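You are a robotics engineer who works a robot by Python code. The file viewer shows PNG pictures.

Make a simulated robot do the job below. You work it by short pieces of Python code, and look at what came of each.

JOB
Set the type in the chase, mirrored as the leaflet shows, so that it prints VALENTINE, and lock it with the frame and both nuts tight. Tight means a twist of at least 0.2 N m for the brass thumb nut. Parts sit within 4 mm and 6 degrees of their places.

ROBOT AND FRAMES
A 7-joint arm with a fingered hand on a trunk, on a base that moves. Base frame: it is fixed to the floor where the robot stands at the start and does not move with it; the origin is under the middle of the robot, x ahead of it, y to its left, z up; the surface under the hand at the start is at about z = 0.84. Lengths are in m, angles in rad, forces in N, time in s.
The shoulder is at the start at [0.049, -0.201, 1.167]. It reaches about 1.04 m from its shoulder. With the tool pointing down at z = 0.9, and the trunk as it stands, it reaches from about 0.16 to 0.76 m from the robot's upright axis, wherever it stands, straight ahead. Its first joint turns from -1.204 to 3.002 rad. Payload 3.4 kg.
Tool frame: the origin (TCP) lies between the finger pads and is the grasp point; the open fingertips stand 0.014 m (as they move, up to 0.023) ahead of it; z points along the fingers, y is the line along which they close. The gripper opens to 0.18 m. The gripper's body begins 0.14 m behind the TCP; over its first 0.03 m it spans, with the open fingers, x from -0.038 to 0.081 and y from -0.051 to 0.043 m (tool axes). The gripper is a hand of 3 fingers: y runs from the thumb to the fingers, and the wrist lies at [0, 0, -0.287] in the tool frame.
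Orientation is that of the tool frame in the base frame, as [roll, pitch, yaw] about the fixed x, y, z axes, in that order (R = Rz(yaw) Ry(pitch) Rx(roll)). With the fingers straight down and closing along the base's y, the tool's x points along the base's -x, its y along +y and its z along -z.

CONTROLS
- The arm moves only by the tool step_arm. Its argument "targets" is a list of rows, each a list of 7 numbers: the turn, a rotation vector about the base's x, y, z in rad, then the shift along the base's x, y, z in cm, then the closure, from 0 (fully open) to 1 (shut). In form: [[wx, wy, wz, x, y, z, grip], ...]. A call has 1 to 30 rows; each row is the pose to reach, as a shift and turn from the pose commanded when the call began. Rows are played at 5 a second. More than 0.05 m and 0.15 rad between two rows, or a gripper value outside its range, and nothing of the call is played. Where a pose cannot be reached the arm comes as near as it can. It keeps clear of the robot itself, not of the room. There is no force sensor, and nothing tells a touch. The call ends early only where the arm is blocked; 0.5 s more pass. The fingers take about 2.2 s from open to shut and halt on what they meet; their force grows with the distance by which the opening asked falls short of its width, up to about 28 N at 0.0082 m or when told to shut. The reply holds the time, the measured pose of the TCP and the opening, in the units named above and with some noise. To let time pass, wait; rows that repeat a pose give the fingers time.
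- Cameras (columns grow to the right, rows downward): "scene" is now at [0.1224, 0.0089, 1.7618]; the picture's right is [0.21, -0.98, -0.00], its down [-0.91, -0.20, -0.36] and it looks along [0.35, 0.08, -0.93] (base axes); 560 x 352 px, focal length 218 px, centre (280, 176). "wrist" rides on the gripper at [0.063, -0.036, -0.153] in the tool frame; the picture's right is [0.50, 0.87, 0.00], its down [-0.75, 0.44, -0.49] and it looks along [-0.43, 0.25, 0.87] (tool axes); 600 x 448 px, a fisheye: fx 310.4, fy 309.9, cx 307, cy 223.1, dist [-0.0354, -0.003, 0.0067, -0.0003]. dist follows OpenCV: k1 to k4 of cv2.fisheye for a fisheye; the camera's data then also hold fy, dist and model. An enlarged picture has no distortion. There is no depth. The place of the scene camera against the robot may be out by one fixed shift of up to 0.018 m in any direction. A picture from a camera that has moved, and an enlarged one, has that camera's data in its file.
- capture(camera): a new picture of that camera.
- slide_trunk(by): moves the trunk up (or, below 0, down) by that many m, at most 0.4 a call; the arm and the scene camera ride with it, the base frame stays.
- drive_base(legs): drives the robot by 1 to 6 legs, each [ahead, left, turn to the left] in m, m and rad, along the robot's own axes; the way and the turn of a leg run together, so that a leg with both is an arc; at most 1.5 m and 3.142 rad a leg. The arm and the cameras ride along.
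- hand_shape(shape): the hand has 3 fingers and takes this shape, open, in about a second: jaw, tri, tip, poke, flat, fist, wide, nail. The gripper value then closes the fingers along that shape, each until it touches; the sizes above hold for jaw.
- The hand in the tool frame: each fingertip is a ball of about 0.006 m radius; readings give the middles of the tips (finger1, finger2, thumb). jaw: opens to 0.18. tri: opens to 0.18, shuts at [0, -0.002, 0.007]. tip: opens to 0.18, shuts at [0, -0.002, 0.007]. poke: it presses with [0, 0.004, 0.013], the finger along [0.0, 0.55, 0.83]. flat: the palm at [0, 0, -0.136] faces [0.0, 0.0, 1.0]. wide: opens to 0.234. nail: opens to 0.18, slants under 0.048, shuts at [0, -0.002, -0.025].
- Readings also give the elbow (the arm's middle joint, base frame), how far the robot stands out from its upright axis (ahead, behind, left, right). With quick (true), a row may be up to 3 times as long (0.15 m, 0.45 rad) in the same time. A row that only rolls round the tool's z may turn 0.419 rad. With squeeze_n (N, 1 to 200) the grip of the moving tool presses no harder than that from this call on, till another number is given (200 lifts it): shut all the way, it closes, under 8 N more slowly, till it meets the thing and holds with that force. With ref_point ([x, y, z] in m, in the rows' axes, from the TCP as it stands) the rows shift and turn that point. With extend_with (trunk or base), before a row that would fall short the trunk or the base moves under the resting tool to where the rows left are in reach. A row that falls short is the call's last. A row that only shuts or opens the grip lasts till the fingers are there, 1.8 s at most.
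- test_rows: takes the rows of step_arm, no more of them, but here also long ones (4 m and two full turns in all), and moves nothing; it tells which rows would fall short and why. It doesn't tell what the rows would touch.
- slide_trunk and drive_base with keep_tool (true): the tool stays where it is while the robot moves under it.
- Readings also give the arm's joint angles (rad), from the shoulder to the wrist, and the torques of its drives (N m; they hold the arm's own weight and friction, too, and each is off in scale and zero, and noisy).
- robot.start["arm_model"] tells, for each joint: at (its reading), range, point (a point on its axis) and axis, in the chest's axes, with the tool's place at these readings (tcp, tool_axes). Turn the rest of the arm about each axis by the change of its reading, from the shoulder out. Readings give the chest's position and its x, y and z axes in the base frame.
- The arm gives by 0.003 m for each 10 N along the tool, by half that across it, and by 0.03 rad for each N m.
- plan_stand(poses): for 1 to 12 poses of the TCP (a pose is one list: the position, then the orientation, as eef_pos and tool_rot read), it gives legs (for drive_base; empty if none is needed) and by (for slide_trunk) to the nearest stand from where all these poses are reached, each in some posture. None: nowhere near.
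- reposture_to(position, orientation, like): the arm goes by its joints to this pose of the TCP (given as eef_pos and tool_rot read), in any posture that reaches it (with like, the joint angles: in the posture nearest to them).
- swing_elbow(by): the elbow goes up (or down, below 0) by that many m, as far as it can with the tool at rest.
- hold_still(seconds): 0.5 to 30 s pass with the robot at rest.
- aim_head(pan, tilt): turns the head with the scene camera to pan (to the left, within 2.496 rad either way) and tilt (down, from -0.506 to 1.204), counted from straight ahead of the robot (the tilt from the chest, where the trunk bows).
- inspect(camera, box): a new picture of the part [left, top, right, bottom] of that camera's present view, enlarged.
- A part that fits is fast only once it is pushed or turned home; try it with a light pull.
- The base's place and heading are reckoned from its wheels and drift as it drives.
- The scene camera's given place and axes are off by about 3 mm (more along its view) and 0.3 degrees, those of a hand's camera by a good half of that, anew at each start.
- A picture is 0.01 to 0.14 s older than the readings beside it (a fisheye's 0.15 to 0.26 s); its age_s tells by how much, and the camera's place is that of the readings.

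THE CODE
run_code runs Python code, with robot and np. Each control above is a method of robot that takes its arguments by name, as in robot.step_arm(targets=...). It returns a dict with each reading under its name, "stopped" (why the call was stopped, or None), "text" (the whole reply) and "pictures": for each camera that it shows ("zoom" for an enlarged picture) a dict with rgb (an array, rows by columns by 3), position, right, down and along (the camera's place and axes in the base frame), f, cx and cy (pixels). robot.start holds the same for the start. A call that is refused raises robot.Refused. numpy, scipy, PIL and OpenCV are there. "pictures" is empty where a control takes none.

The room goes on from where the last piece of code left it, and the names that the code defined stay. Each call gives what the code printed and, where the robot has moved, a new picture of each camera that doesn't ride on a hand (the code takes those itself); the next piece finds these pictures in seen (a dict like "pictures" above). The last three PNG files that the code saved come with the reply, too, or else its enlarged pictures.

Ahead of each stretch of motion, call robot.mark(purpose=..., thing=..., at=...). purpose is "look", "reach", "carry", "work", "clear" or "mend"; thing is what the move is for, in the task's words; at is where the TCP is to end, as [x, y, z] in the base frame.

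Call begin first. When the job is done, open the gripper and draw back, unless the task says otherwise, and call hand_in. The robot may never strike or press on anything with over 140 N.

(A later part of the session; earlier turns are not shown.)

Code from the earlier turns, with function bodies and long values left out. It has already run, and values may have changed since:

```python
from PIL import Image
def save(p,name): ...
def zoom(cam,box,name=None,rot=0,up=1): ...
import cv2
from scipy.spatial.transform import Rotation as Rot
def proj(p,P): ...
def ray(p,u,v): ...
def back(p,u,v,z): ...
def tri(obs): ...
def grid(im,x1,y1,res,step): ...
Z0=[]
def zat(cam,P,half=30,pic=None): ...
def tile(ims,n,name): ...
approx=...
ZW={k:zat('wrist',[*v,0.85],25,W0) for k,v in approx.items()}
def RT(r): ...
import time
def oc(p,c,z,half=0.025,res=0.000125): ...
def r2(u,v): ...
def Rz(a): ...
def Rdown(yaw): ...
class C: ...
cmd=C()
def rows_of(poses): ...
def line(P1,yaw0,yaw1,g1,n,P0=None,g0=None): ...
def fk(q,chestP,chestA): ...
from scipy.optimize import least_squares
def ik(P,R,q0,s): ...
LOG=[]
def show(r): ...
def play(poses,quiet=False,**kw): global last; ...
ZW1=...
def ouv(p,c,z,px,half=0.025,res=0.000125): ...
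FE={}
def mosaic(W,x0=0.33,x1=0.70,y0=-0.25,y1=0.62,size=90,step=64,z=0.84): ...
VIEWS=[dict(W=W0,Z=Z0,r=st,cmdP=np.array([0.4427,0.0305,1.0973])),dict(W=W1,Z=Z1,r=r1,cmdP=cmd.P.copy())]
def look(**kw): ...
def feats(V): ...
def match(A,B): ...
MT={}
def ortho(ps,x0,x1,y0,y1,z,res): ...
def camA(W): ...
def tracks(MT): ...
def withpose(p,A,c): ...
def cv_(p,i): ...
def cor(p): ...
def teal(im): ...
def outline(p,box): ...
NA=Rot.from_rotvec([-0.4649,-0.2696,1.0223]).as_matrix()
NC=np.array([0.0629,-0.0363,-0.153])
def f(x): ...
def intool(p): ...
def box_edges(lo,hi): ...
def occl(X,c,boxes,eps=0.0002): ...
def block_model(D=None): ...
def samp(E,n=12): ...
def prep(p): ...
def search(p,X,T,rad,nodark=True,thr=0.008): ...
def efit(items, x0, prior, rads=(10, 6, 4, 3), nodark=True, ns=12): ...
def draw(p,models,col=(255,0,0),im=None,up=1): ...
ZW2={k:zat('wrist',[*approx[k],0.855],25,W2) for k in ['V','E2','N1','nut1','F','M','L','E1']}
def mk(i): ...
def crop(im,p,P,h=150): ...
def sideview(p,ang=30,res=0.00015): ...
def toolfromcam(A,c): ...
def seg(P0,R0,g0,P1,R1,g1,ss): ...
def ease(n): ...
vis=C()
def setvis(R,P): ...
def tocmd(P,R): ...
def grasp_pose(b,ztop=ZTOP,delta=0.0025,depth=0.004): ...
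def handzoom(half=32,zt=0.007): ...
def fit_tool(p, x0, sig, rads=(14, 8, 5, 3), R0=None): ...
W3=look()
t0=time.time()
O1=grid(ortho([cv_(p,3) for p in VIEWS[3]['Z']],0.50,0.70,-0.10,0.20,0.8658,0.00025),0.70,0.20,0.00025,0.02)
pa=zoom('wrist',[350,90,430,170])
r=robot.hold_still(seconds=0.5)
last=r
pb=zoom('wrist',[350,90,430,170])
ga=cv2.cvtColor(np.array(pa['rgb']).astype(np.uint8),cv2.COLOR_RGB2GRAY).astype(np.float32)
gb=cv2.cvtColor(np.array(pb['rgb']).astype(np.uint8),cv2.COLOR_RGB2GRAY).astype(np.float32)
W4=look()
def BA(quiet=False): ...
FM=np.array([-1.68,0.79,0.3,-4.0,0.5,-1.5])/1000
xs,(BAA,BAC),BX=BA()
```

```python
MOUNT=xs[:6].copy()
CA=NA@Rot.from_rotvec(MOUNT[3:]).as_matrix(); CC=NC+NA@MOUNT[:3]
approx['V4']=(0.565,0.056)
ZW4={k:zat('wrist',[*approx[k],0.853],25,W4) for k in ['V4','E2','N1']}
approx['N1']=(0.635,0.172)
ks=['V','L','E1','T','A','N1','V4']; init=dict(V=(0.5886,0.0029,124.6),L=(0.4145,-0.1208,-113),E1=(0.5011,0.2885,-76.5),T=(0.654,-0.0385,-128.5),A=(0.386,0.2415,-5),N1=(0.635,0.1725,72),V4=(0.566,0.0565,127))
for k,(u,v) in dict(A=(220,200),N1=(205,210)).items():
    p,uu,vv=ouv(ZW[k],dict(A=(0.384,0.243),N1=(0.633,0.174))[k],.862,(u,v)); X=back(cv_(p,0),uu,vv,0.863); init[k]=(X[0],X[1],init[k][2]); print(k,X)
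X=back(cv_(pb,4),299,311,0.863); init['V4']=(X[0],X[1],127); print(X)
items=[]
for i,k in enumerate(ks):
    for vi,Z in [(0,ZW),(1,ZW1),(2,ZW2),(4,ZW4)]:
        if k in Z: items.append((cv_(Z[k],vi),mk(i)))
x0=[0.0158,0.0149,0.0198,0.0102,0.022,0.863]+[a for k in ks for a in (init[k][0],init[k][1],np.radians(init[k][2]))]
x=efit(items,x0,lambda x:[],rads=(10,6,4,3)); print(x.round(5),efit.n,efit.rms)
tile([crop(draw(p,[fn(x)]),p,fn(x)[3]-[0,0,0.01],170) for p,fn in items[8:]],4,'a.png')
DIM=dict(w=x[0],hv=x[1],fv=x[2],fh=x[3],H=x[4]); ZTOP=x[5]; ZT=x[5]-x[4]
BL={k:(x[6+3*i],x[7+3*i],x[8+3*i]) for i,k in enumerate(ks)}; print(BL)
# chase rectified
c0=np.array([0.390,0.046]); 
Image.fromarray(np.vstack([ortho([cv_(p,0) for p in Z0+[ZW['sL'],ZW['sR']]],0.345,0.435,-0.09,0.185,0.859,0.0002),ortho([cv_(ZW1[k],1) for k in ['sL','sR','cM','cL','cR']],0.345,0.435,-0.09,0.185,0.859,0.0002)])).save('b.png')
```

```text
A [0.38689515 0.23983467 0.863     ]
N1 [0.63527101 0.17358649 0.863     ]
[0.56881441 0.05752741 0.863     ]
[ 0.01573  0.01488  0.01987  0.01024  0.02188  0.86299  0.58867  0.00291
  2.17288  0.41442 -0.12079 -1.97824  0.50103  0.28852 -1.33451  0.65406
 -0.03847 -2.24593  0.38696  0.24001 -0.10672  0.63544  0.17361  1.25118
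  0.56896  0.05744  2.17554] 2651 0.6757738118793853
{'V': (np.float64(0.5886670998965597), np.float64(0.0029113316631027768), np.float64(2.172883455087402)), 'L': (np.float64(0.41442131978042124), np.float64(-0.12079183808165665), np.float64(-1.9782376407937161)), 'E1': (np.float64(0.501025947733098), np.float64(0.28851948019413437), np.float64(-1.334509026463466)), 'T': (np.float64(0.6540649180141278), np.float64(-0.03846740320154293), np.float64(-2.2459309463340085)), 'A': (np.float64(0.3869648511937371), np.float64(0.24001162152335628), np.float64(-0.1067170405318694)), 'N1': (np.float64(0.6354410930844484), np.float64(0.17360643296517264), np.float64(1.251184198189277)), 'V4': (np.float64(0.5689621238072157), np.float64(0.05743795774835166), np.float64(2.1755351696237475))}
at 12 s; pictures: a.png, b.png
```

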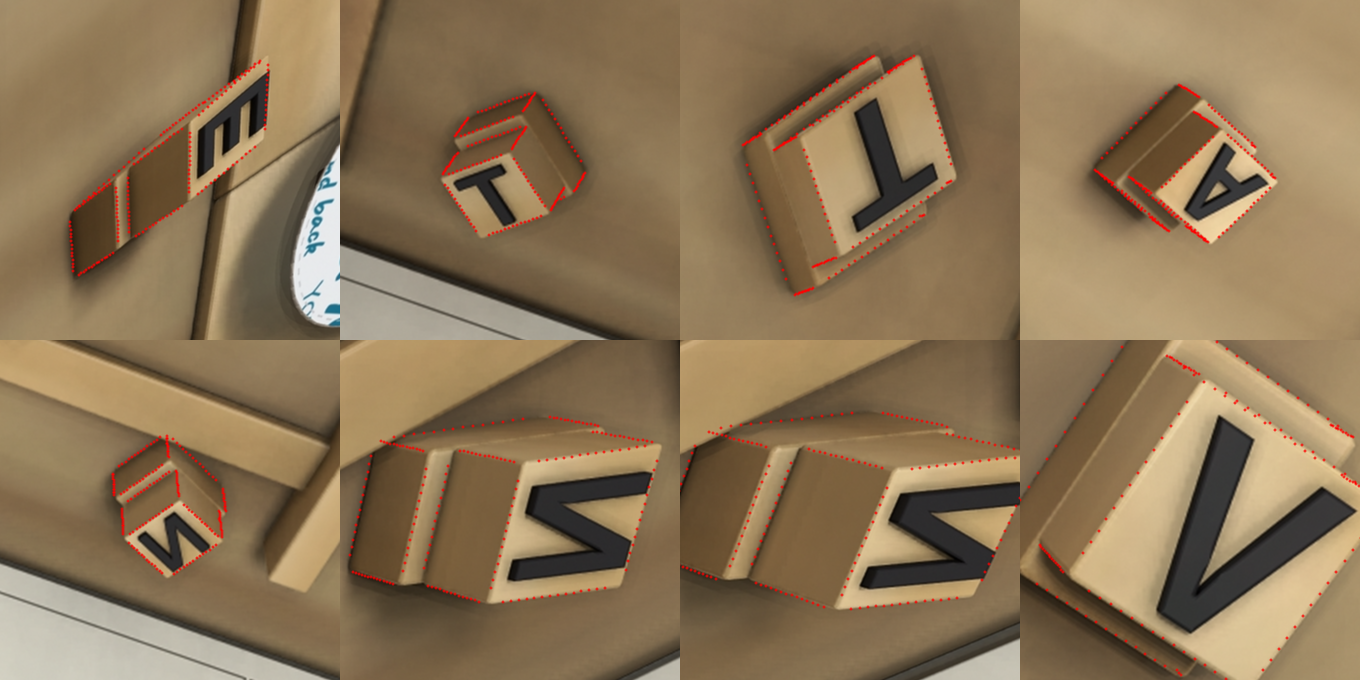

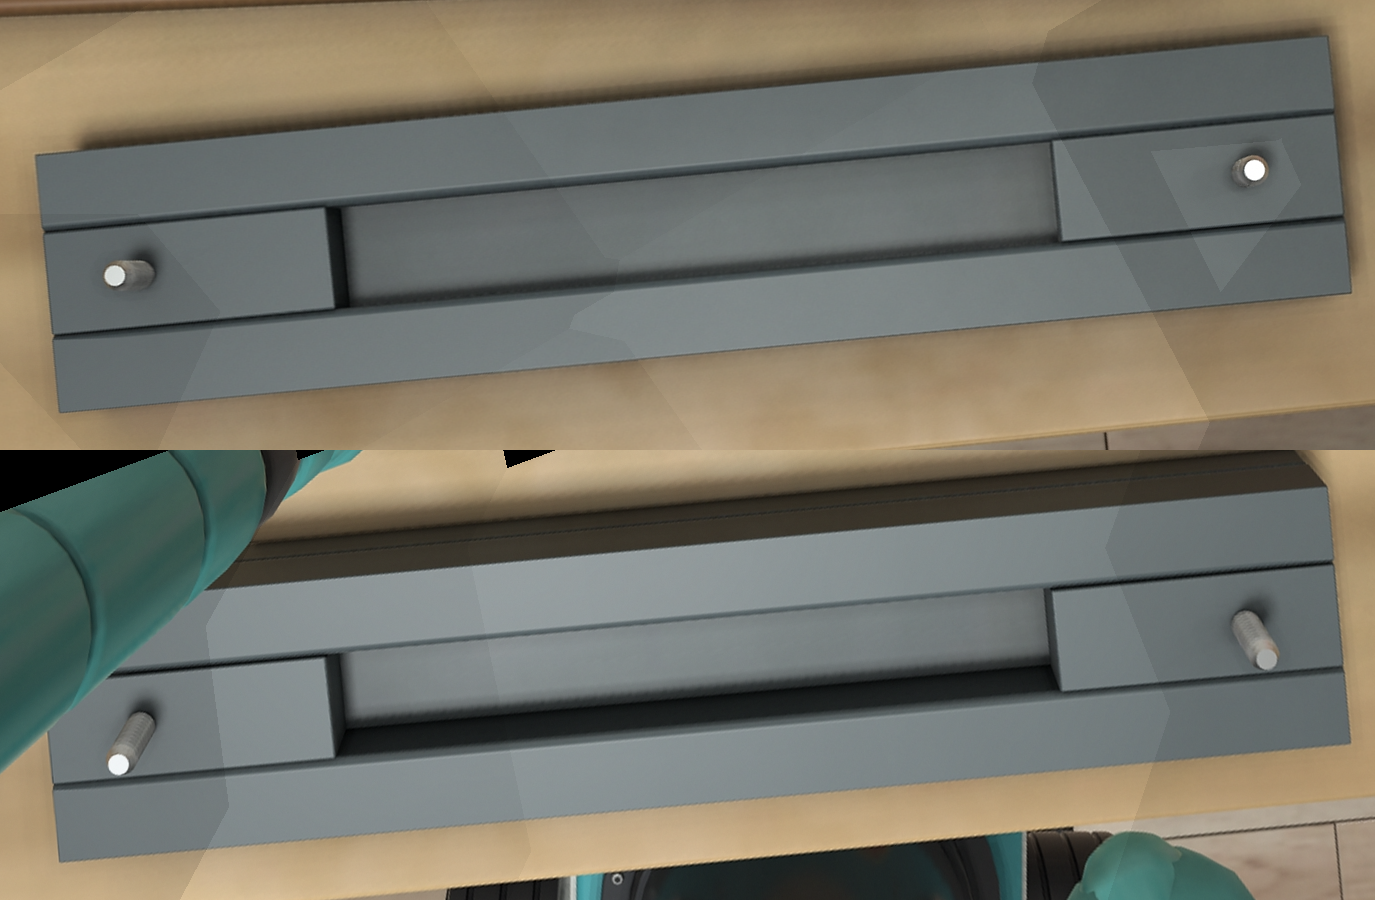

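```python
def S2pose(s): return np.array(s[:3]),Rot.from_rotvec([s[4],s[5],0]).as_matrix()@Rdown(s[3]),float(np.clip(s[6],0,1))
def pose2S(P,R,g,hint):
    z=R[:,2]; ax=np.cross([0,0,-1.],z); sn=np.linalg.norm(ax); t=ax/sn*np.arctan2(sn,-z[2]) if sn>1e-9 else np.zeros(3)
    R0=Rot.from_rotvec(-t).as_matrix()@R; y=np.arctan2(R0[1,0],R0[0,0]); y+=2*np.pi*np.round((hint-y)/(2*np.pi))
    return np.array([*P,y,t[0],t[1],g])
def curS(): return pose2S(cmd.P,cmd.R,cmd.g,cmd.yaw)
def mapS(P,R,g,hint): return pose2S(*tocmd(P,R),g,hint)
def up(s,dz,g=None):
    s=np.array(s,float); s[2]+=dz
    if g is not None: s[6]=g
    return s
def atz(s,z,g=None): return up(s,z-s[2],g)
def path(wps,v=0.042,w=0.14,v0=0.012,v1=0.003,blend=0.015,settle=2,acc=0.011):
    W=[curS()]+[np.array(s,float) for s in wps]; k=v/w
    def dist(a,b): return max(np.linalg.norm(b[:3]-a[:3]),k*np.linalg.norm(b[3:6]-a[3:6]),abs(b[6]-a[6])*v/0.09,1e-9)
    pts=[W[0]]
    for i in range(1,len(W)-1):
        a,b,c=W[i-1:i+2]; f1=min(0.5,blend/dist(a,b)); f2=min(0.5,2*blend/dist(b,c)); 
        if np.linalg.norm(b[:3]-a[:3])>np.linalg.norm(c[:3]-b[:3]): f1=min(0.5,2*blend/dist(a,b)); f2=min(0.5,blend/dist(b,c))
        p0=b+(a-b)*f1; p2=b+(c-b)*f2
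        for t in np.linspace(0,1,9): pts.append((1-t)**2*p0+2*t*(1-t)*b+t*t*p2)
    pts.append(W[-1]); pts=np.array(pts)
    L=np.r_[0,np.cumsum([dist(a,b) for a,b in zip(pts[:-1],pts[1:])])]
    u=np.linspace(0,L[-1],2000); sp=np.minimum(v,np.minimum(np.sqrt(v0**2+2*acc*u),np.sqrt(v1**2+2*acc*0.5*(L[-1]-u))))
    T=np.r_[0,np.cumsum(np.diff(u)/((sp[1:]+sp[:-1])/2))]; n=max(1,int(np.ceil(T[-1])))
    us=np.interp(np.arange(1,n+1)/n*T[-1],T,u); Ss=np.stack([np.interp(us,L,pts[:,j]) for j in range(7)],1)
    g=W[0][6]; gf=Ss[-1,6]
    for s in Ss:
        if abs(s[6]-g)>=0.019:
            g=gf if abs(gf-s[6])<0.019 else s[6]
        s[6]=g
    Ss[-1,6]=gf
    return list(Ss)+[Ss[-1]]*settle
def go(wps,test=True,quiet=False,kw={},**k):
    Ss=path(wps,**k); ps=[S2pose(s) for s in Ss]
    if test:
        idx=np.unique(np.linspace(0,len(ps)-1,min(len(ps),30)).round().astype(int))
        t=robot.test_rows(targets=rows_of([ps[i] for i in idx]))['text']
        if not t.startswith('every row'): print(t); raise RuntimeError('not in reach')
    r=play(ps,quiet=quiet,**kw); cmd.yaw=Ss[-1][3]; return r
setvis(*toolfromcam(BAA[4],BAC[4]))
BL['V']=BL['V4']
def grasp_pose(b,ztop=None,delta=0.0025,depth=0.004):
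    ztop=ztop or ZTOP; R=Rdown(b[2]); return np.array([b[0],b[1],ztop-depth+0.007])-delta*R[:,1],R
P,R=grasp_pose(BL['V']); sg=mapS(P,R,0.81,cmd.yaw)
print(np.round(path([atz(curS(),0.905),atz(sg,0.905),sg],blend=0.012),3))
robot.mark(purpose='mend',thing='type V',at=[float(a) for a in P])
r=go([atz(curS(),0.905,0.81),atz(sg,0.905),sg],blend=0.012)
p=handzoom(); xb,im=fit_tool(p,[0,0.0025,0.003,0,0,0],[.003,.003,.002,.01,.01,.05]); Image.fromarray(im).save('a.png')
```

```text
vis [0.5868 0.0013 0.8672] [3.1404e+00 1.1000e-03 2.1827e+00] cmd-vis mm [1.14 0.44 1.03] mrad [ 1.6 -5.7  1.9]
[[ 5.880e-01  2.000e-03  8.850e-01  2.185e+00  1.000e-03 -7.000e-03
   8.300e-01]
 [ 5.840e-01  1.300e-02  9.040e-01  2.183e+00  1.000e-03 -7.000e-03
   8.300e-01]
 [ 5.750e-01  3.700e-02  9.050e-01  2.180e+00  2.000e-03 -6.000e-03
   8.300e-01]
 [ 5.690e-01  5.500e-02  8.980e-01  2.178e+00  2.000e-03 -6.000e-03
   8.100e-01]
 [ 5.680e-01  5.600e-02  8.830e-01  2.177e+00  2.000e-03 -6.000e-03
   8.100e-01]
 [ 5.680e-01  5.600e-02  8.720e-01  2.177e+00  2.000e-03 -6.000e-03
   8.100e-01]
 [ 5.680e-01  5.600e-02  8.670e-01  2.177e+00  2.000e-03 -6.000e-03
   8.100e-01]
 [ 5.680e-01  5.600e-02  8.670e-01  2.177e+00  2.000e-03 -6.000e-03
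   8.100e-01]
 [ 5.680e-01  5.600e-02  8.670e-01  2.177e+00  2.000e-03 -6.000e-03
   8.100e-01]]
t 13.7 stop None pos [0.5659, 0.0567, 0.8658] rot [3.14, 0.0, 2.184] w 0.0336 
 tips [[0.0198, 0.0121, 0.0082], [-0.0201, 0.0121, 0.0081], [0.0002, -0.0237, 0.0076]] 
 q [1.611, 0.265, -1.515, 1.358, -1.637, 1.6, -2.665] tq [27.52, -1.16, 9.63, -0.43, 0.91, -0.07, -0.06] 
 cmd [0.568  0.0565 0.867 ] [3.136e+00 2.000e-03 2.177e+00] 0.81 chest [0.0337, -0.0034, 1.1684] elbow [0.4279, -0.2718, 1.1472]
in tool mm [0.25 2.25 4.65] deg [ 0.1  -0.34 -0.11] 329 0.65
at 14 s; pictures: scene, a.png
```

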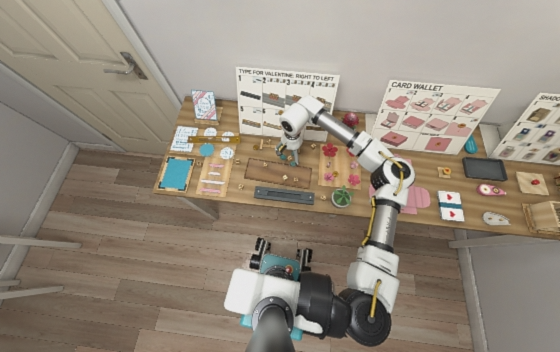

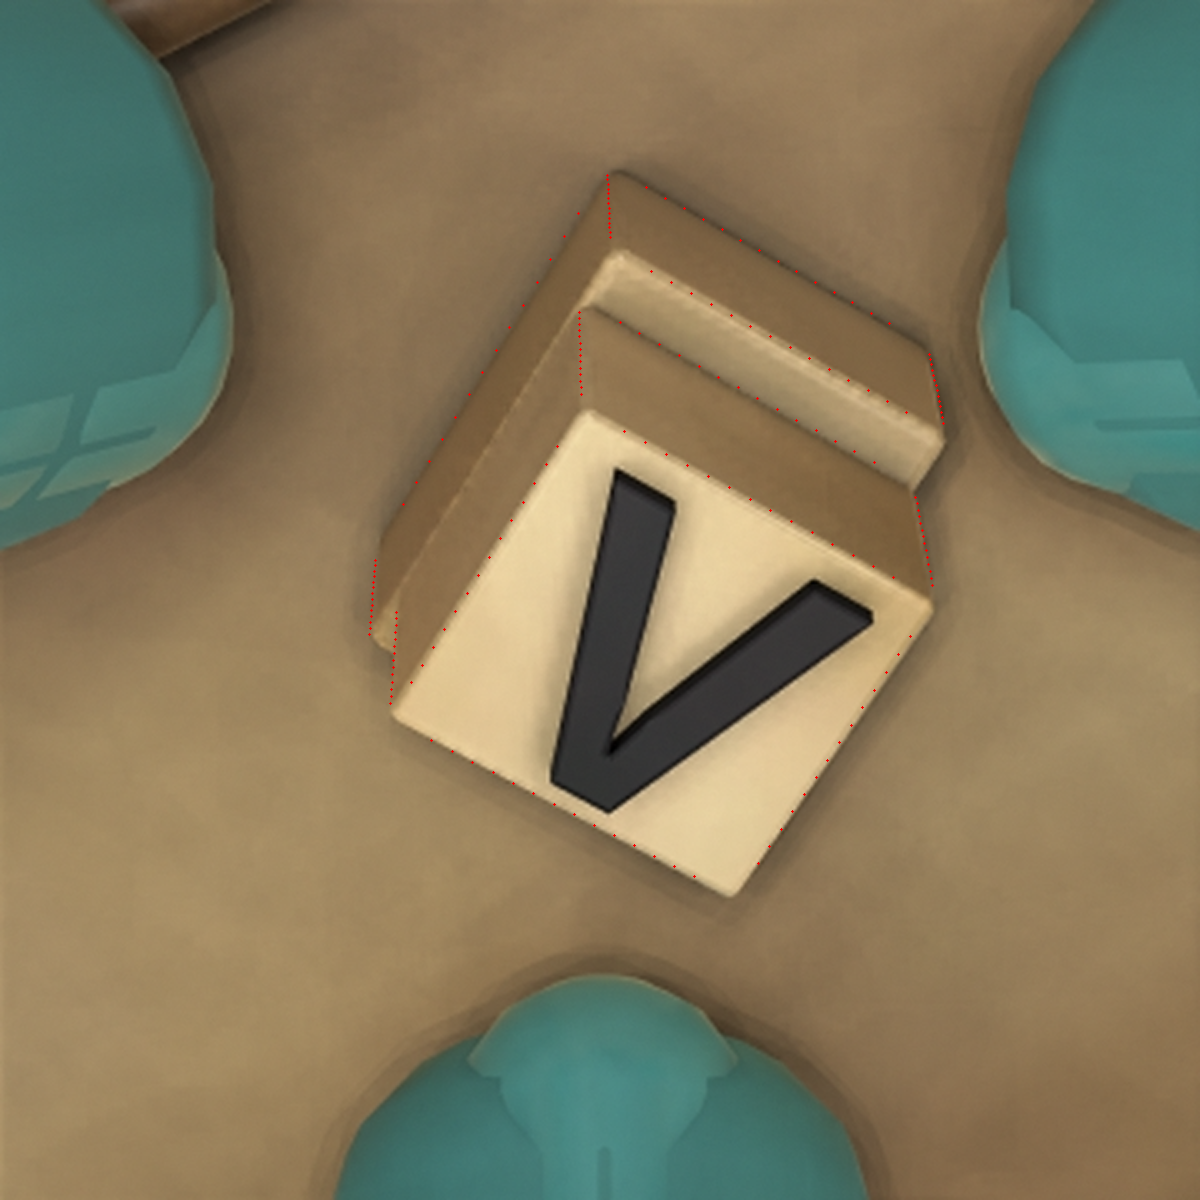

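```python
robot.mark(purpose='reach',thing='type V',at=[float(a) for a in P])
def grip(g,n=1,**kw): return play([(cmd.P,cmd.R,g)]*n,**kw)
r=grip(1.0,2,squeeze_n=8)
p=handzoom(); xb,im=fit_tool(p,xb,[.003,.003,.002,.03,.03,.05]); Image.fromarray(im).save('a.png')
```

```text
t 15.4 stop None pos [0.5657, 0.0566, 0.8658] rot [3.14, 0.0, 2.184] w 0.0108 
 tips [[0.0112, 0.0054, 0.008], [-0.0119, 0.0047, 0.0071], [0.0002, -0.0076, 0.0061]] 
 q [1.611, 0.265, -1.515, 1.358, -1.637, 1.6, -2.663] tq [28.29, -2.05, 9.73, -0.46, 0.99, 0.02, -0.01] 
 cmd [0.568  0.0565 0.867 ] [3.136e+00 2.000e-03 2.177e+00] 1.0 chest [0.0337, -0.0035, 1.1684] elbow [0.4294, -0.2719, 1.1452]
in tool mm [-0.74  2.31  6.05] deg [-2.49 -0.14 -1.24] 62 0.65
at 15 s; pictures: scene, a.png
```

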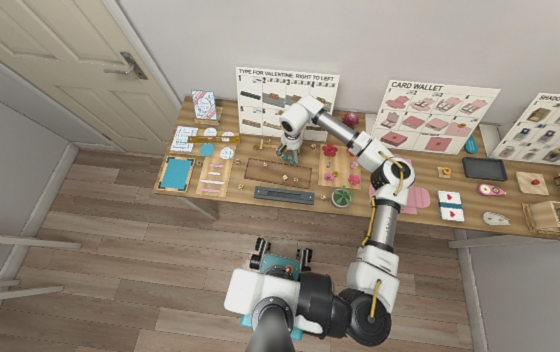

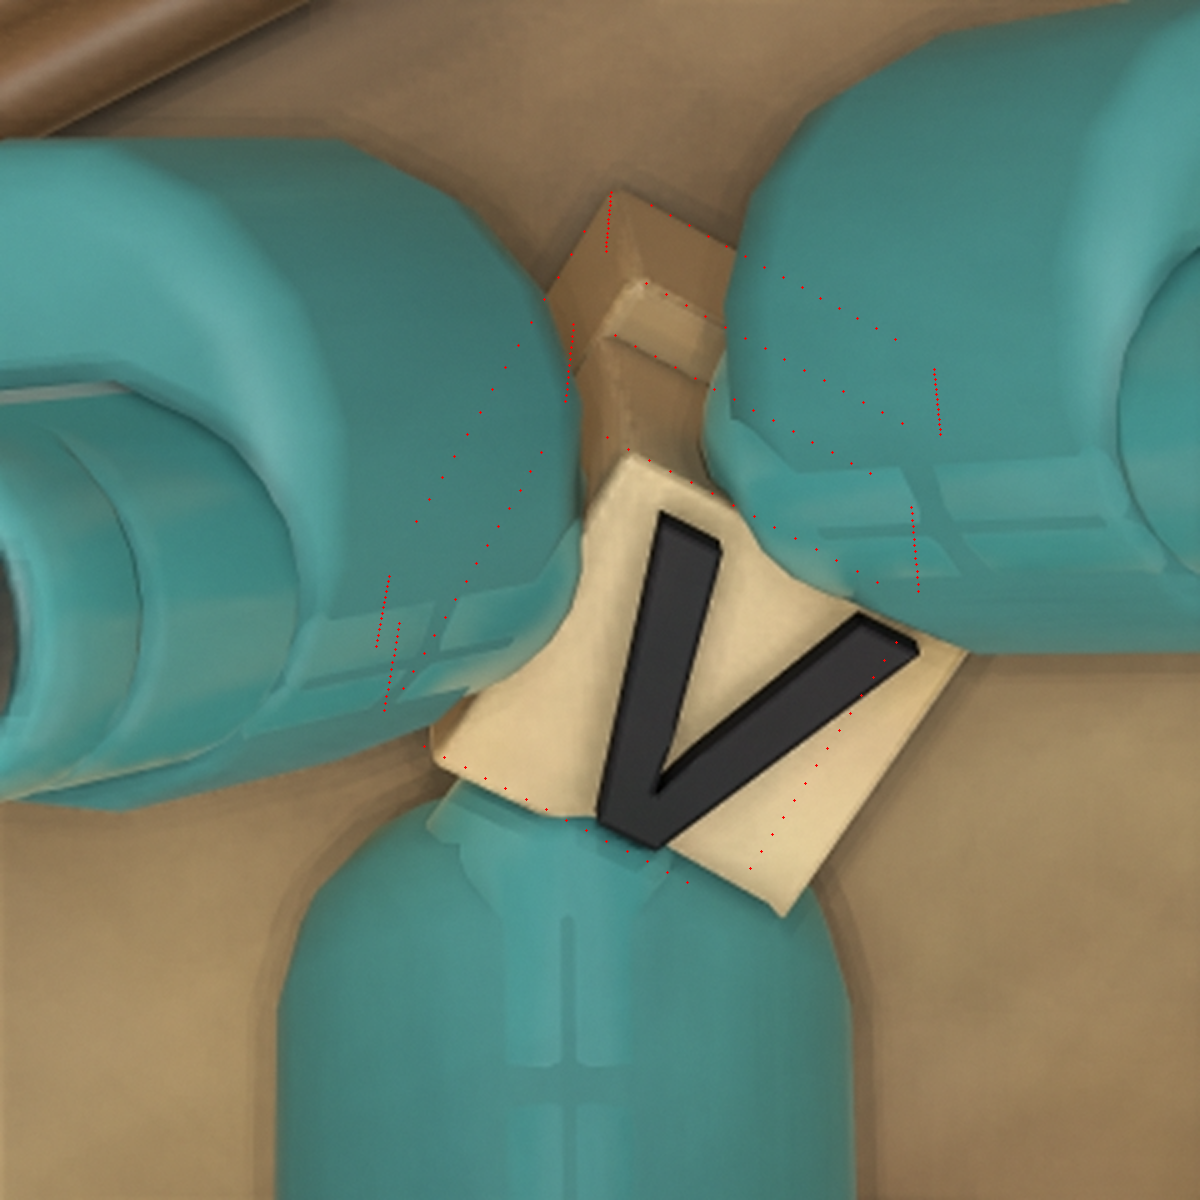

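```python
def lettermask(p,R,t,D=None):
    im=np.asarray(p['rgb']).astype(np.float32); g=cv2.GaussianBlur(im.max(2),(0,0),0.7)
    poly=proj(p,np.array([[a*0.0085,b*0.009,0.0005] for a,b in [(1,1),(1,-1),(-1,-1),(-1,1)]])@R.T+t)
    m=np.zeros(g.shape,np.uint8); cv2.fillPoly(m,[poly.round().astype(np.int32)],1)
    hi=np.percentile(g[m>0],80); lo=np.percentile(g[m>0],5)
    return ((g<(lo+hi)/2*0.85)&(m>0)&(np.abs(im[...,0]-im[...,2])<32)&(teal(im)<14)).astype(np.uint8)
def template(p,R,t):
    E,B=block_model(); X,T=samp(E,30); v=~occl(X,R.T@(p['position']-t),B)
    q,n,ok,wt=search(p,X@R.T+t,T@R.T,4); ok&=v
    Xw=X[ok]@R.T+t; dist=np.linalg.norm(Xw-p['position'],axis=1)
    Xa=np.array([p['position']+ray(p,*u)*d for u,d in zip(q[ok],dist)]); Xb=(Xa-t)@R; Tb=T[ok]
    m=lettermask(p,R,t); cs,_=cv2.findContours(m,cv2.RETR_LIST,cv2.CHAIN_APPROX_NONE); XL=[];TL=[]
    for c in cs:
        c=c[:,0].astype(float)
        if len(c)<60: continue
        for i in range(0,len(c),6):
            a,b,cc=c[(i-6)%len(c)],c[i],c[(i+6)%len(c)]
            if np.linalg.norm(b-(a+cc)/2)>1.2: continue
            def bp(u):
                d=R.T@ray(p,*u); o=R.T@(p['position']-t); return o+d*(0.0007-o[2])/d[2]
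            tt=bp(cc)-bp(a); XL.append(bp(b)); TL.append(tt/np.linalg.norm(tt))
    XL=np.array(XL);TL=np.array(TL)
    q,n,ok,wt=search(p,XL@R.T+t,TL@R.T,2.5,False); XL=np.array([bp(u) for u in q[ok]]); TL=TL[ok]
    return dict(Xb=Xb,Tb=Tb,XL=XL,TL=TL)
R0B=np.diag([1.,-1,-1])
def xpose(x,R0=R0B): return Rot.from_rotvec(x[3:]).as_matrix()@R0,np.array(x[:3])
def track(p,tp,x0,sig=(.004,.004,.0015,.1,.1,.1),rads=(12,8,5,3,2.5),coarse=True,R0=R0B,show_=True):
    q=intool(p); x=np.array(x0,float); xp=x.copy()
    if coarse:
        im=np.asarray(p['rgb']).astype(np.float32); dark=((im.max(2)<85)&(np.abs(im[...,0]-im[...,2])<22)&(teal(im)<12)).astype(np.uint8)
        e=cv2.morphologyEx(dark,cv2.MORPH_GRADIENT,np.ones((3,3))); dt=np.minimum(cv2.distanceTransform(1-e,cv2.DIST_L2,3),6); best=(1e9,)
        for dyaw in np.radians(np.arange(-12,13,2)):
            y=x.copy(); y[5]+=dyaw; R,t=xpose(y,R0); uv=proj(q,tp['XL']@R.T+t).round().astype(int)
            sh=np.mgrid[-70:71:2,-70:71:2].reshape(2,-1).T
            sc=dt[np.clip(uv[None,:,1]+sh[:,1:2],0,599),np.clip(uv[None,:,0]+sh[:,0:1],0,599)].mean(1)+0.002*np.linalg.norm(sh,axis=1); k=sc.argmin()
            if sc[k]<best[0]: best=(sc[k],y,sh[k])
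        x=best[1]; u=proj(q,x[:3])+best[2]; d=ray(q,*u); x[:3]=q['position']+d*(x[2]-q['position'][2])/d[2]
    def run(x,rads):
        for rad in rads:
            R,t=xpose(x,R0); obs=[]
            for X,T,nd,rr_ in [(tp['XL'],tp['TL'],False,min(rad,5)),(tp['Xb'],tp['Tb'],True,rad)]:
                qq,n,ok,wt=search(q,X@R.T+t,T@R.T,rr_,nd); obs.append((X[ok],qq[ok],n[ok],wt[ok],rr_))
            def f(x):
                R,t=xpose(x,R0); e=[]
                for X,qq,n,wt,rr_ in obs:
                    r=((proj(q,X@R.T+t)-qq)*n).sum(1)/(rr_/4); e.append(np.sign(r)*np.sqrt(np.log1p(r*r))*np.sqrt(wt))
                return np.r_[np.concatenate(e),(x-xp)/np.array(sig)]
            s=least_squares(f,x,x_scale='jac'); x=s.x
        score=sum((wt*(np.abs(((proj(q,X@xpose(x,R0)[0].T+x[:3])-qq)*n).sum(1))<1.2)).sum() for X,qq,n,wt,_ in obs)
        return score,x,s,obs
    res=[]
    for a in ([0,-0.06,0.06] if coarse else [0]):
        for b in ([0,-0.06,0.06] if coarse else [0]):
            y=x.copy(); y[3]+=a; y[4]+=b; res.append(run(y,rads))
    score,x,s,obs=max(res,key=lambda r:r[0]); sd=np.sqrt(np.diag(np.linalg.inv(s.jac.T@s.jac)))
    R,t=xpose(x,R0); foot=t+R@[0,0,-DIM['H']]
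    if show_: print('in tool mm',(x[:3]*1000).round(2),'deg',np.degrees(x[3:]).round(2),'foot',(foot*1000).round(2),'n',[len(o[0]) for o in obs],'score',round(score),'sd',(sd[:3]*1000).round(2),np.degrees(sd[3:]).round(2))
    im=cv2.resize(np.array(p['rgb']).astype(np.uint8),None,fx=1.6,fy=1.6,interpolation=cv2.INTER_CUBIC)
    for u,v in (proj(q,np.vstack([tp['XL'],tp['Xb']])@R.T+t)+.5)*1.6-.5: cv2.circle(im,(int(round(u)),int(round(v))),1,(255,0,0),-1)
    return x,im
import glob,os
print(sorted(os.listdir('.'))[-12:])
p_hold=p
```

```text
['.link', '.mark', '.new', '.shown', 'a.png', 'b.png', 'c.png', 'now.json', 'pics', 'printed.txt']
at 15 s; pictures: none, as the robot has not moved
```

```python
tpV=template(cv_(ZW2['V'],2),Rz(2.172883),np.array([0.588667,0.002911,ZTOP])); print({k:len(v) for k,v in tpV.items()})
xh,im=track(p_hold,tpV,[0,0.003,0.004,0,0,0]); Image.fromarray(im).save('a.png')
def chase_model(D):
    Lo,Wo,Ls,We,ch,d,Ht,ze=[D[k] for k in ['Lo','Wo','Ls','We','ch','d','Ht','ze']]
    E=[]; A=lambda *a:np.array(a,float)
    for s in (1,-1):
        for y0,y1 in [(-Lo/2,-Lo/4),(-Lo/4,0),(0,Lo/4),(Lo/4,Lo/2)]:
            E.append((A(s*Wo/2,y0,0),A(s*Wo/2,y1,0))); E.append((A(s*(We/2+ch),y0,0),A(s*(We/2+ch),y1,0)))
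        E.append((A(-Wo/2,s*Lo/2,0),A(-We/2-ch,s*Lo/2,0)));E.append((A(Wo/2,s*Lo/2,0),A(We/2+ch,s*Lo/2,0)))
        E.append((A(-We/2,s*Ls/2,ze),A(We/2,s*Ls/2,ze)))
        E.append((A(-We/2,s*Ls/2,-d),A(We/2,s*Ls/2,-d)))
        E.append((A(s*We/2,-Ls/2,-d),A(s*We/2,0,-d)));E.append((A(s*We/2,Ls/2,-d),A(s*We/2,0,-d)))
    B=[([We/2,-Lo/2,-Ht],[Wo/2,Lo/2,-0.001]),([-Wo/2,-Lo/2,-Ht],[-We/2,Lo/2,-0.001]),([-We/2,Ls/2,-Ht],[We/2,Lo/2,ze]),([-We/2,-Lo/2,-Ht],[We/2,-Ls/2,ze])]
    return E,B
CK=['Lo','Wo','Ls','We','ch','d','ze']
def cfn(x):
    D=dict(zip(CK,x[4:])); D['Ht']=0.018; E,B=chase_model(D); return E,B,Rz(x[3]),np.array(x[:3])
items=[(cv_(ZW1[k],1),cfn) for k in ['sL','sR','cM','cL','cR']]+[(cv_(ZW[k],0),cfn) for k in ['sL','sR']]
x0=np.array([0.3901,0.0463,0.859,np.radians(5.25),0.2595,0.0516,0.146,0.0205,0.001,0.010,0.0])
xc=efit(items,x0,lambda x:(x-x0)/0.003,rads=(6,4,3,2),nodark=False); print(xc.round(5),efit.n,efit.rms)
tile([draw(p,[fn(xc)]) for p,fn in [items[i] for i in (1,3,5,6)]],2,'b.png')
```

```text
{'Xb': 407, 'Tb': 407, 'XL': 69, 'TL': 69}
in tool mm [0.27 4.14 3.16] deg [ 4.46 -0.99  1.46] foot [-0.08  2.43 24.96] n [65, 123] score 137 sd [0.06 0.04 0.15] [0.08 0.08 0.09]
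[ 3.9029e-01  4.6340e-02  8.5961e-01  9.2260e-02  2.5909e-01  5.1620e-02
  1.4588e-01  2.1550e-02  2.6000e-04  1.0740e-02 -4.2000e-04] 622 0.609431460988319
at 15 s; pictures: a.png, b.png
```

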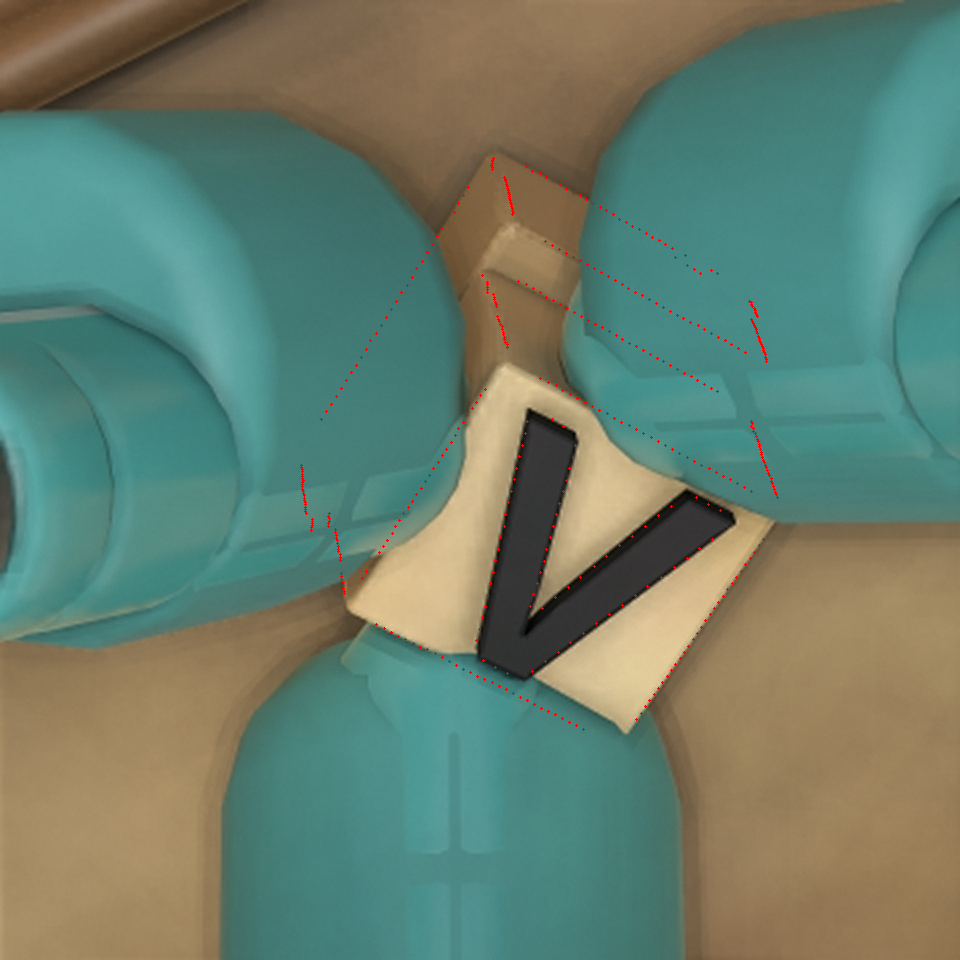

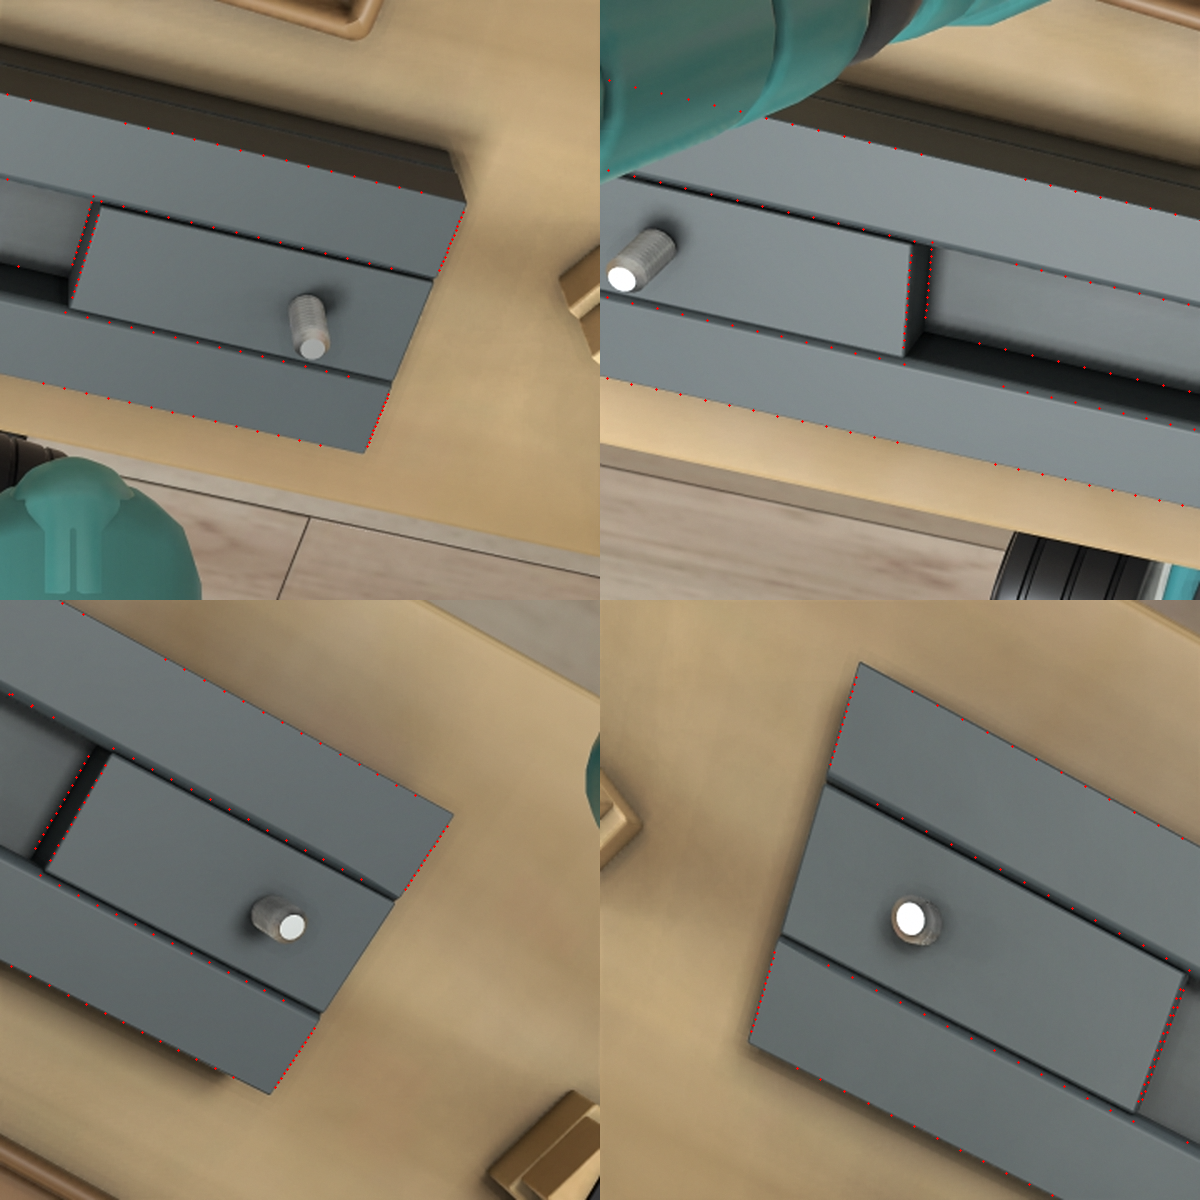

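```python
CH=C(); CH.R=Rz(xc[3]); CH.t=np.array([xc[0],xc[1],0.8593]); CH.D=dict(Lo=0.2591,Wo=0.05162,Ls=0.1459,We=0.0207,ch=0.0007,d=0.0104,ze=0.0,Ht=0.018)
ZSEAT=-CH.D['d']+DIM['H']   # top of a seated type over the rails
def place_pose(xh,y,h,x=0.,R0=R0B):
    Rb,tb=xpose(xh,R0); R=CH.R@Rb.T; top=CH.t+CH.R@[x,y,ZSEAT+h]; return top-R@tb,R
def slot_y(k): return -CH.D['Ls']/2+0.008+0.016*k
P,R=place_pose(xh,slot_y(0)+0.002,0.018); sh=mapS(P,R,1.0,0.1); print(sh.round(4))
robot.mark(purpose='carry',thing='type V',at=[float(a) for a in P-[0,0,0.018]])
r=go([atz(curS(),0.92),atz(sh,0.92),sh])
W=robot.capture(camera='wrist')['pictures']['wrist']; save(W,'b.png')
p=handzoom(); xh,im=track(p,tpV,xh,coarse=False); Image.fromarray(im).save('a.png')
```

```text
[ 0.3964 -0.0116  0.8926  0.1194 -0.0739 -0.0311  1.    ]
t 20.2 stop None pos [0.3945, -0.0111, 0.8928] rot [3.07, -0.02, 0.124] w 0.0086 
 tips [[0.0112, 0.0054, 0.008], [-0.0106, 0.0048, 0.0071], [0.0003, -0.0079, 0.0075]] 
 q [1.649, 0.463, -1.508, 2.005, -1.595, 1.696, -0.154] tq [22.47, -1.37, 9.06, -0.7, 0.85, -0.02, -0.1] 
 cmd [ 0.3964 -0.0116  0.8926] [ 3.065 -0.022  0.12 ] 1.0 chest [0.0334, -0.0026, 1.1681] elbow [0.4059, -0.3428, 1.1648]
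in tool mm [0.5  3.93 2.65] deg [ 3.26 -0.94 -0.63] foot [ 0.14  2.69 24.49] n [60, 69] score 99 sd [0.1  0.06 0.26] [0.16 0.15 0.11]
at 20 s; pictures: scene, b.png, a.png
```

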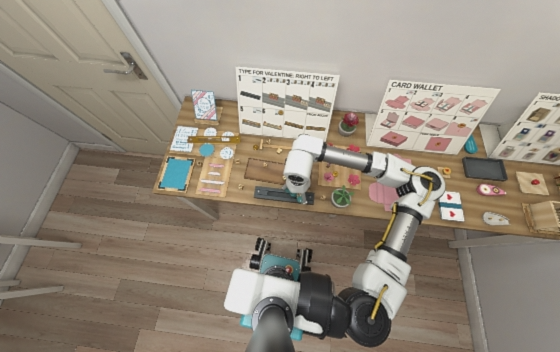

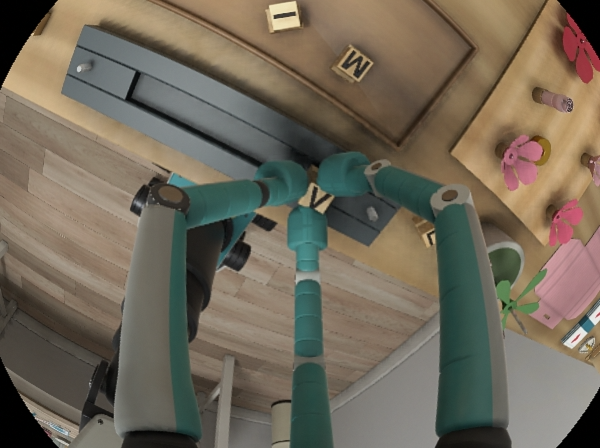

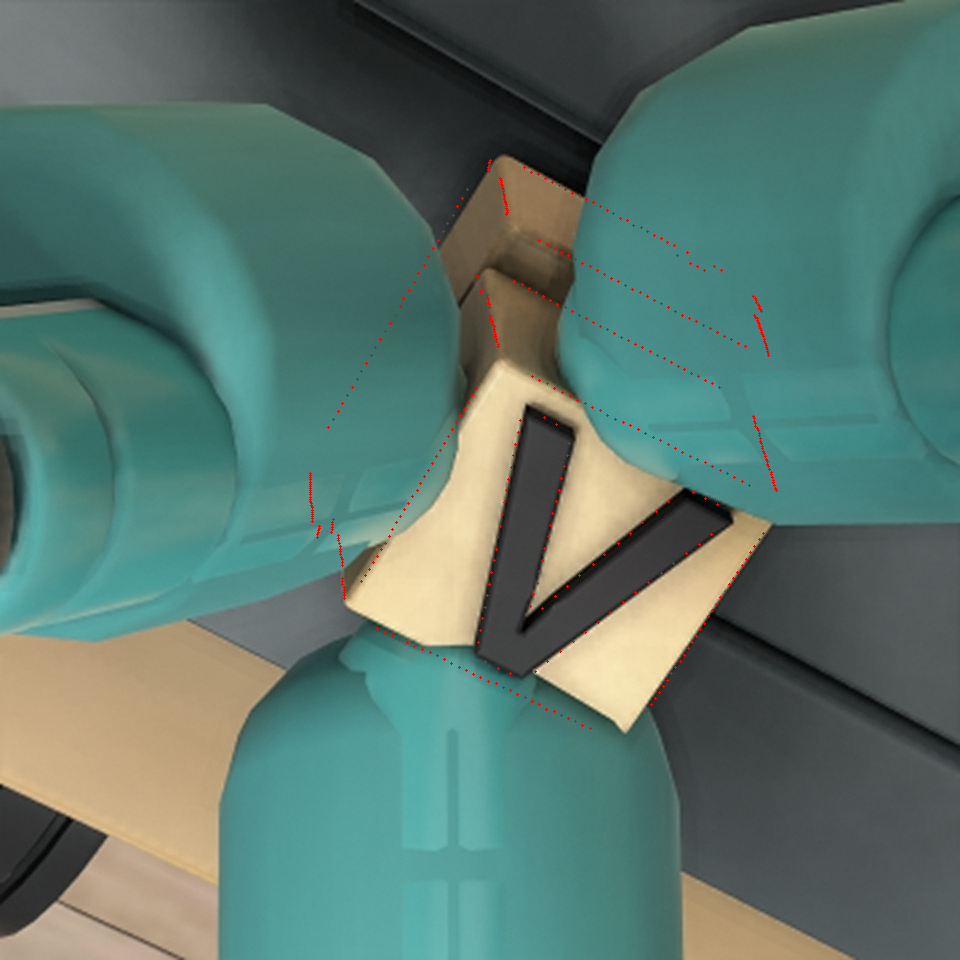

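```python
def chase_edges():
    D=CH.D; Lo,Wo,Ls,We,ch,d=[D[k] for k in ['Lo','Wo','Ls','We','ch','d']]; E=[]; A=lambda *a:np.array(a,float)
    ys=np.linspace(-Lo/2,Lo/2,9)
    for s in (1,-1):
        for y0,y1 in zip(ys[:-1],ys[1:]): E.append((A(s*Wo/2,y0,0),A(s*Wo/2,y1,0)))
        E.append((A(-Wo/2,s*Lo/2,0),A(-We/2-ch,s*Lo/2,0)));E.append((A(Wo/2,s*Lo/2,0),A(We/2+ch,s*Lo/2,0)));E.append((A(-We/2,s*Lo/2,0),A(We/2,s*Lo/2,0)))
        E.append((A(-We/2,s*Ls/2,0),A(We/2,s*Ls/2,0)))
    return E,chase_model(D)[1]
def chase_pics(W):
    q=cor(W); out=[]
    for y in np.linspace(-0.115,0.115,6):
        u,v=proj(q,CH.t+CH.R@[0,y,0])
        if 10<u<590 and 5<v<443:
            h=58; u=min(max(u,h),600-h); v=min(max(v,h),448-h); out.append(zoom('wrist',[int(u-h),int(v-h),int(u+h),int(v+h)]))
    return out
def reg_chase(extra=[],sigP=0.002,sigR=0.003):
    W=robot.capture(camera='wrist')['pictures']['wrist']; ps=chase_pics(W)
    q=cor(W); R0,P0=toolfromcam(camA(q),q['position']); E,B=chase_edges()
    def tp(x): return Rot.from_rotvec(x[3:]).as_matrix()@R0,P0+x[:3]
    def fn(x):
        R,P=tp(x); return E,B+extra,R.T@CH.R,R.T@(CH.t-P)
    qs=[intool(p) for p in ps]
    for q_ in qs:
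        prep(q_); hsv=cv2.cvtColor(np.asarray(q_['rgb']).astype(np.uint8),cv2.COLOR_RGB2HSV)
        q_['teal']=cv2.dilate(((hsv[...,0]>75)&(hsv[...,0]<96)&(hsv[...,1]>95)).astype(np.uint8),np.ones((9,9)))>0
    x=efit([(q_,fn) for q_ in qs],np.zeros(6),lambda x:np.r_[x[:3]/sigP,x[3:]/sigR],rads=(18,10,5,3,2),nodark=False,ns=14)
    print('chase reg: shift mm',(x[:3]*1000).round(2),'mrad',(x[3:]*1000).round(1),efit.n,round(efit.rms,2))
    reg_chase.ims=[draw(q_,[fn(x)]) for q_ in qs]; setvis(*tp(x)); return tp(x)
def block_in_chase(xh,R0=R0B):
    Rb,tb=xpose(xh,R0); R=CH.R.T@vis.R@Rb; t=CH.R.T@(vis.P+vis.R@tb-CH.t); foot=t+R@[0,0,-DIM['H']]
    print('in chase: top',(t*1000).round(2),'foot',(foot*1000).round(2),'deg',np.degrees(Rot.from_matrix(R).as_rotvec()).round(2)); return R,t
reg_chase(); tile(reg_chase.ims,3,'a.png'); block_in_chase(xh)
E,B=block_model(); q=intool(p); im=draw(q,[(E,B,*xpose(xh))],up=3); Ec,Bc=chase_model(CH.D); im=draw(q,[(Ec,Bc,vis.R.T@CH.R,vis.R.T@(CH.t-vis.P))],col=(0,255,0),im=im,up=3)
Image.fromarray(im[150:1450,500:1600]).save('b.png')
```

```text
chase reg: shift mm [-0.1   1.34  0.62] mrad [-3.6 -1.8 -1.3] 469 0.45
vis [ 0.3951 -0.0115  0.8934] [ 3.0667 -0.0187  0.1231] cmd-vis mm [ 1.29 -0.15 -0.78] mrad [-1.7 -3.6 -2.8]
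in chase: top [  0.15 -62.08  31.77] foot [  0.2  -62.48   9.9 ] deg [-1.04 -0.12  2.35]
at 20 s; pictures: a.png, b.png
```

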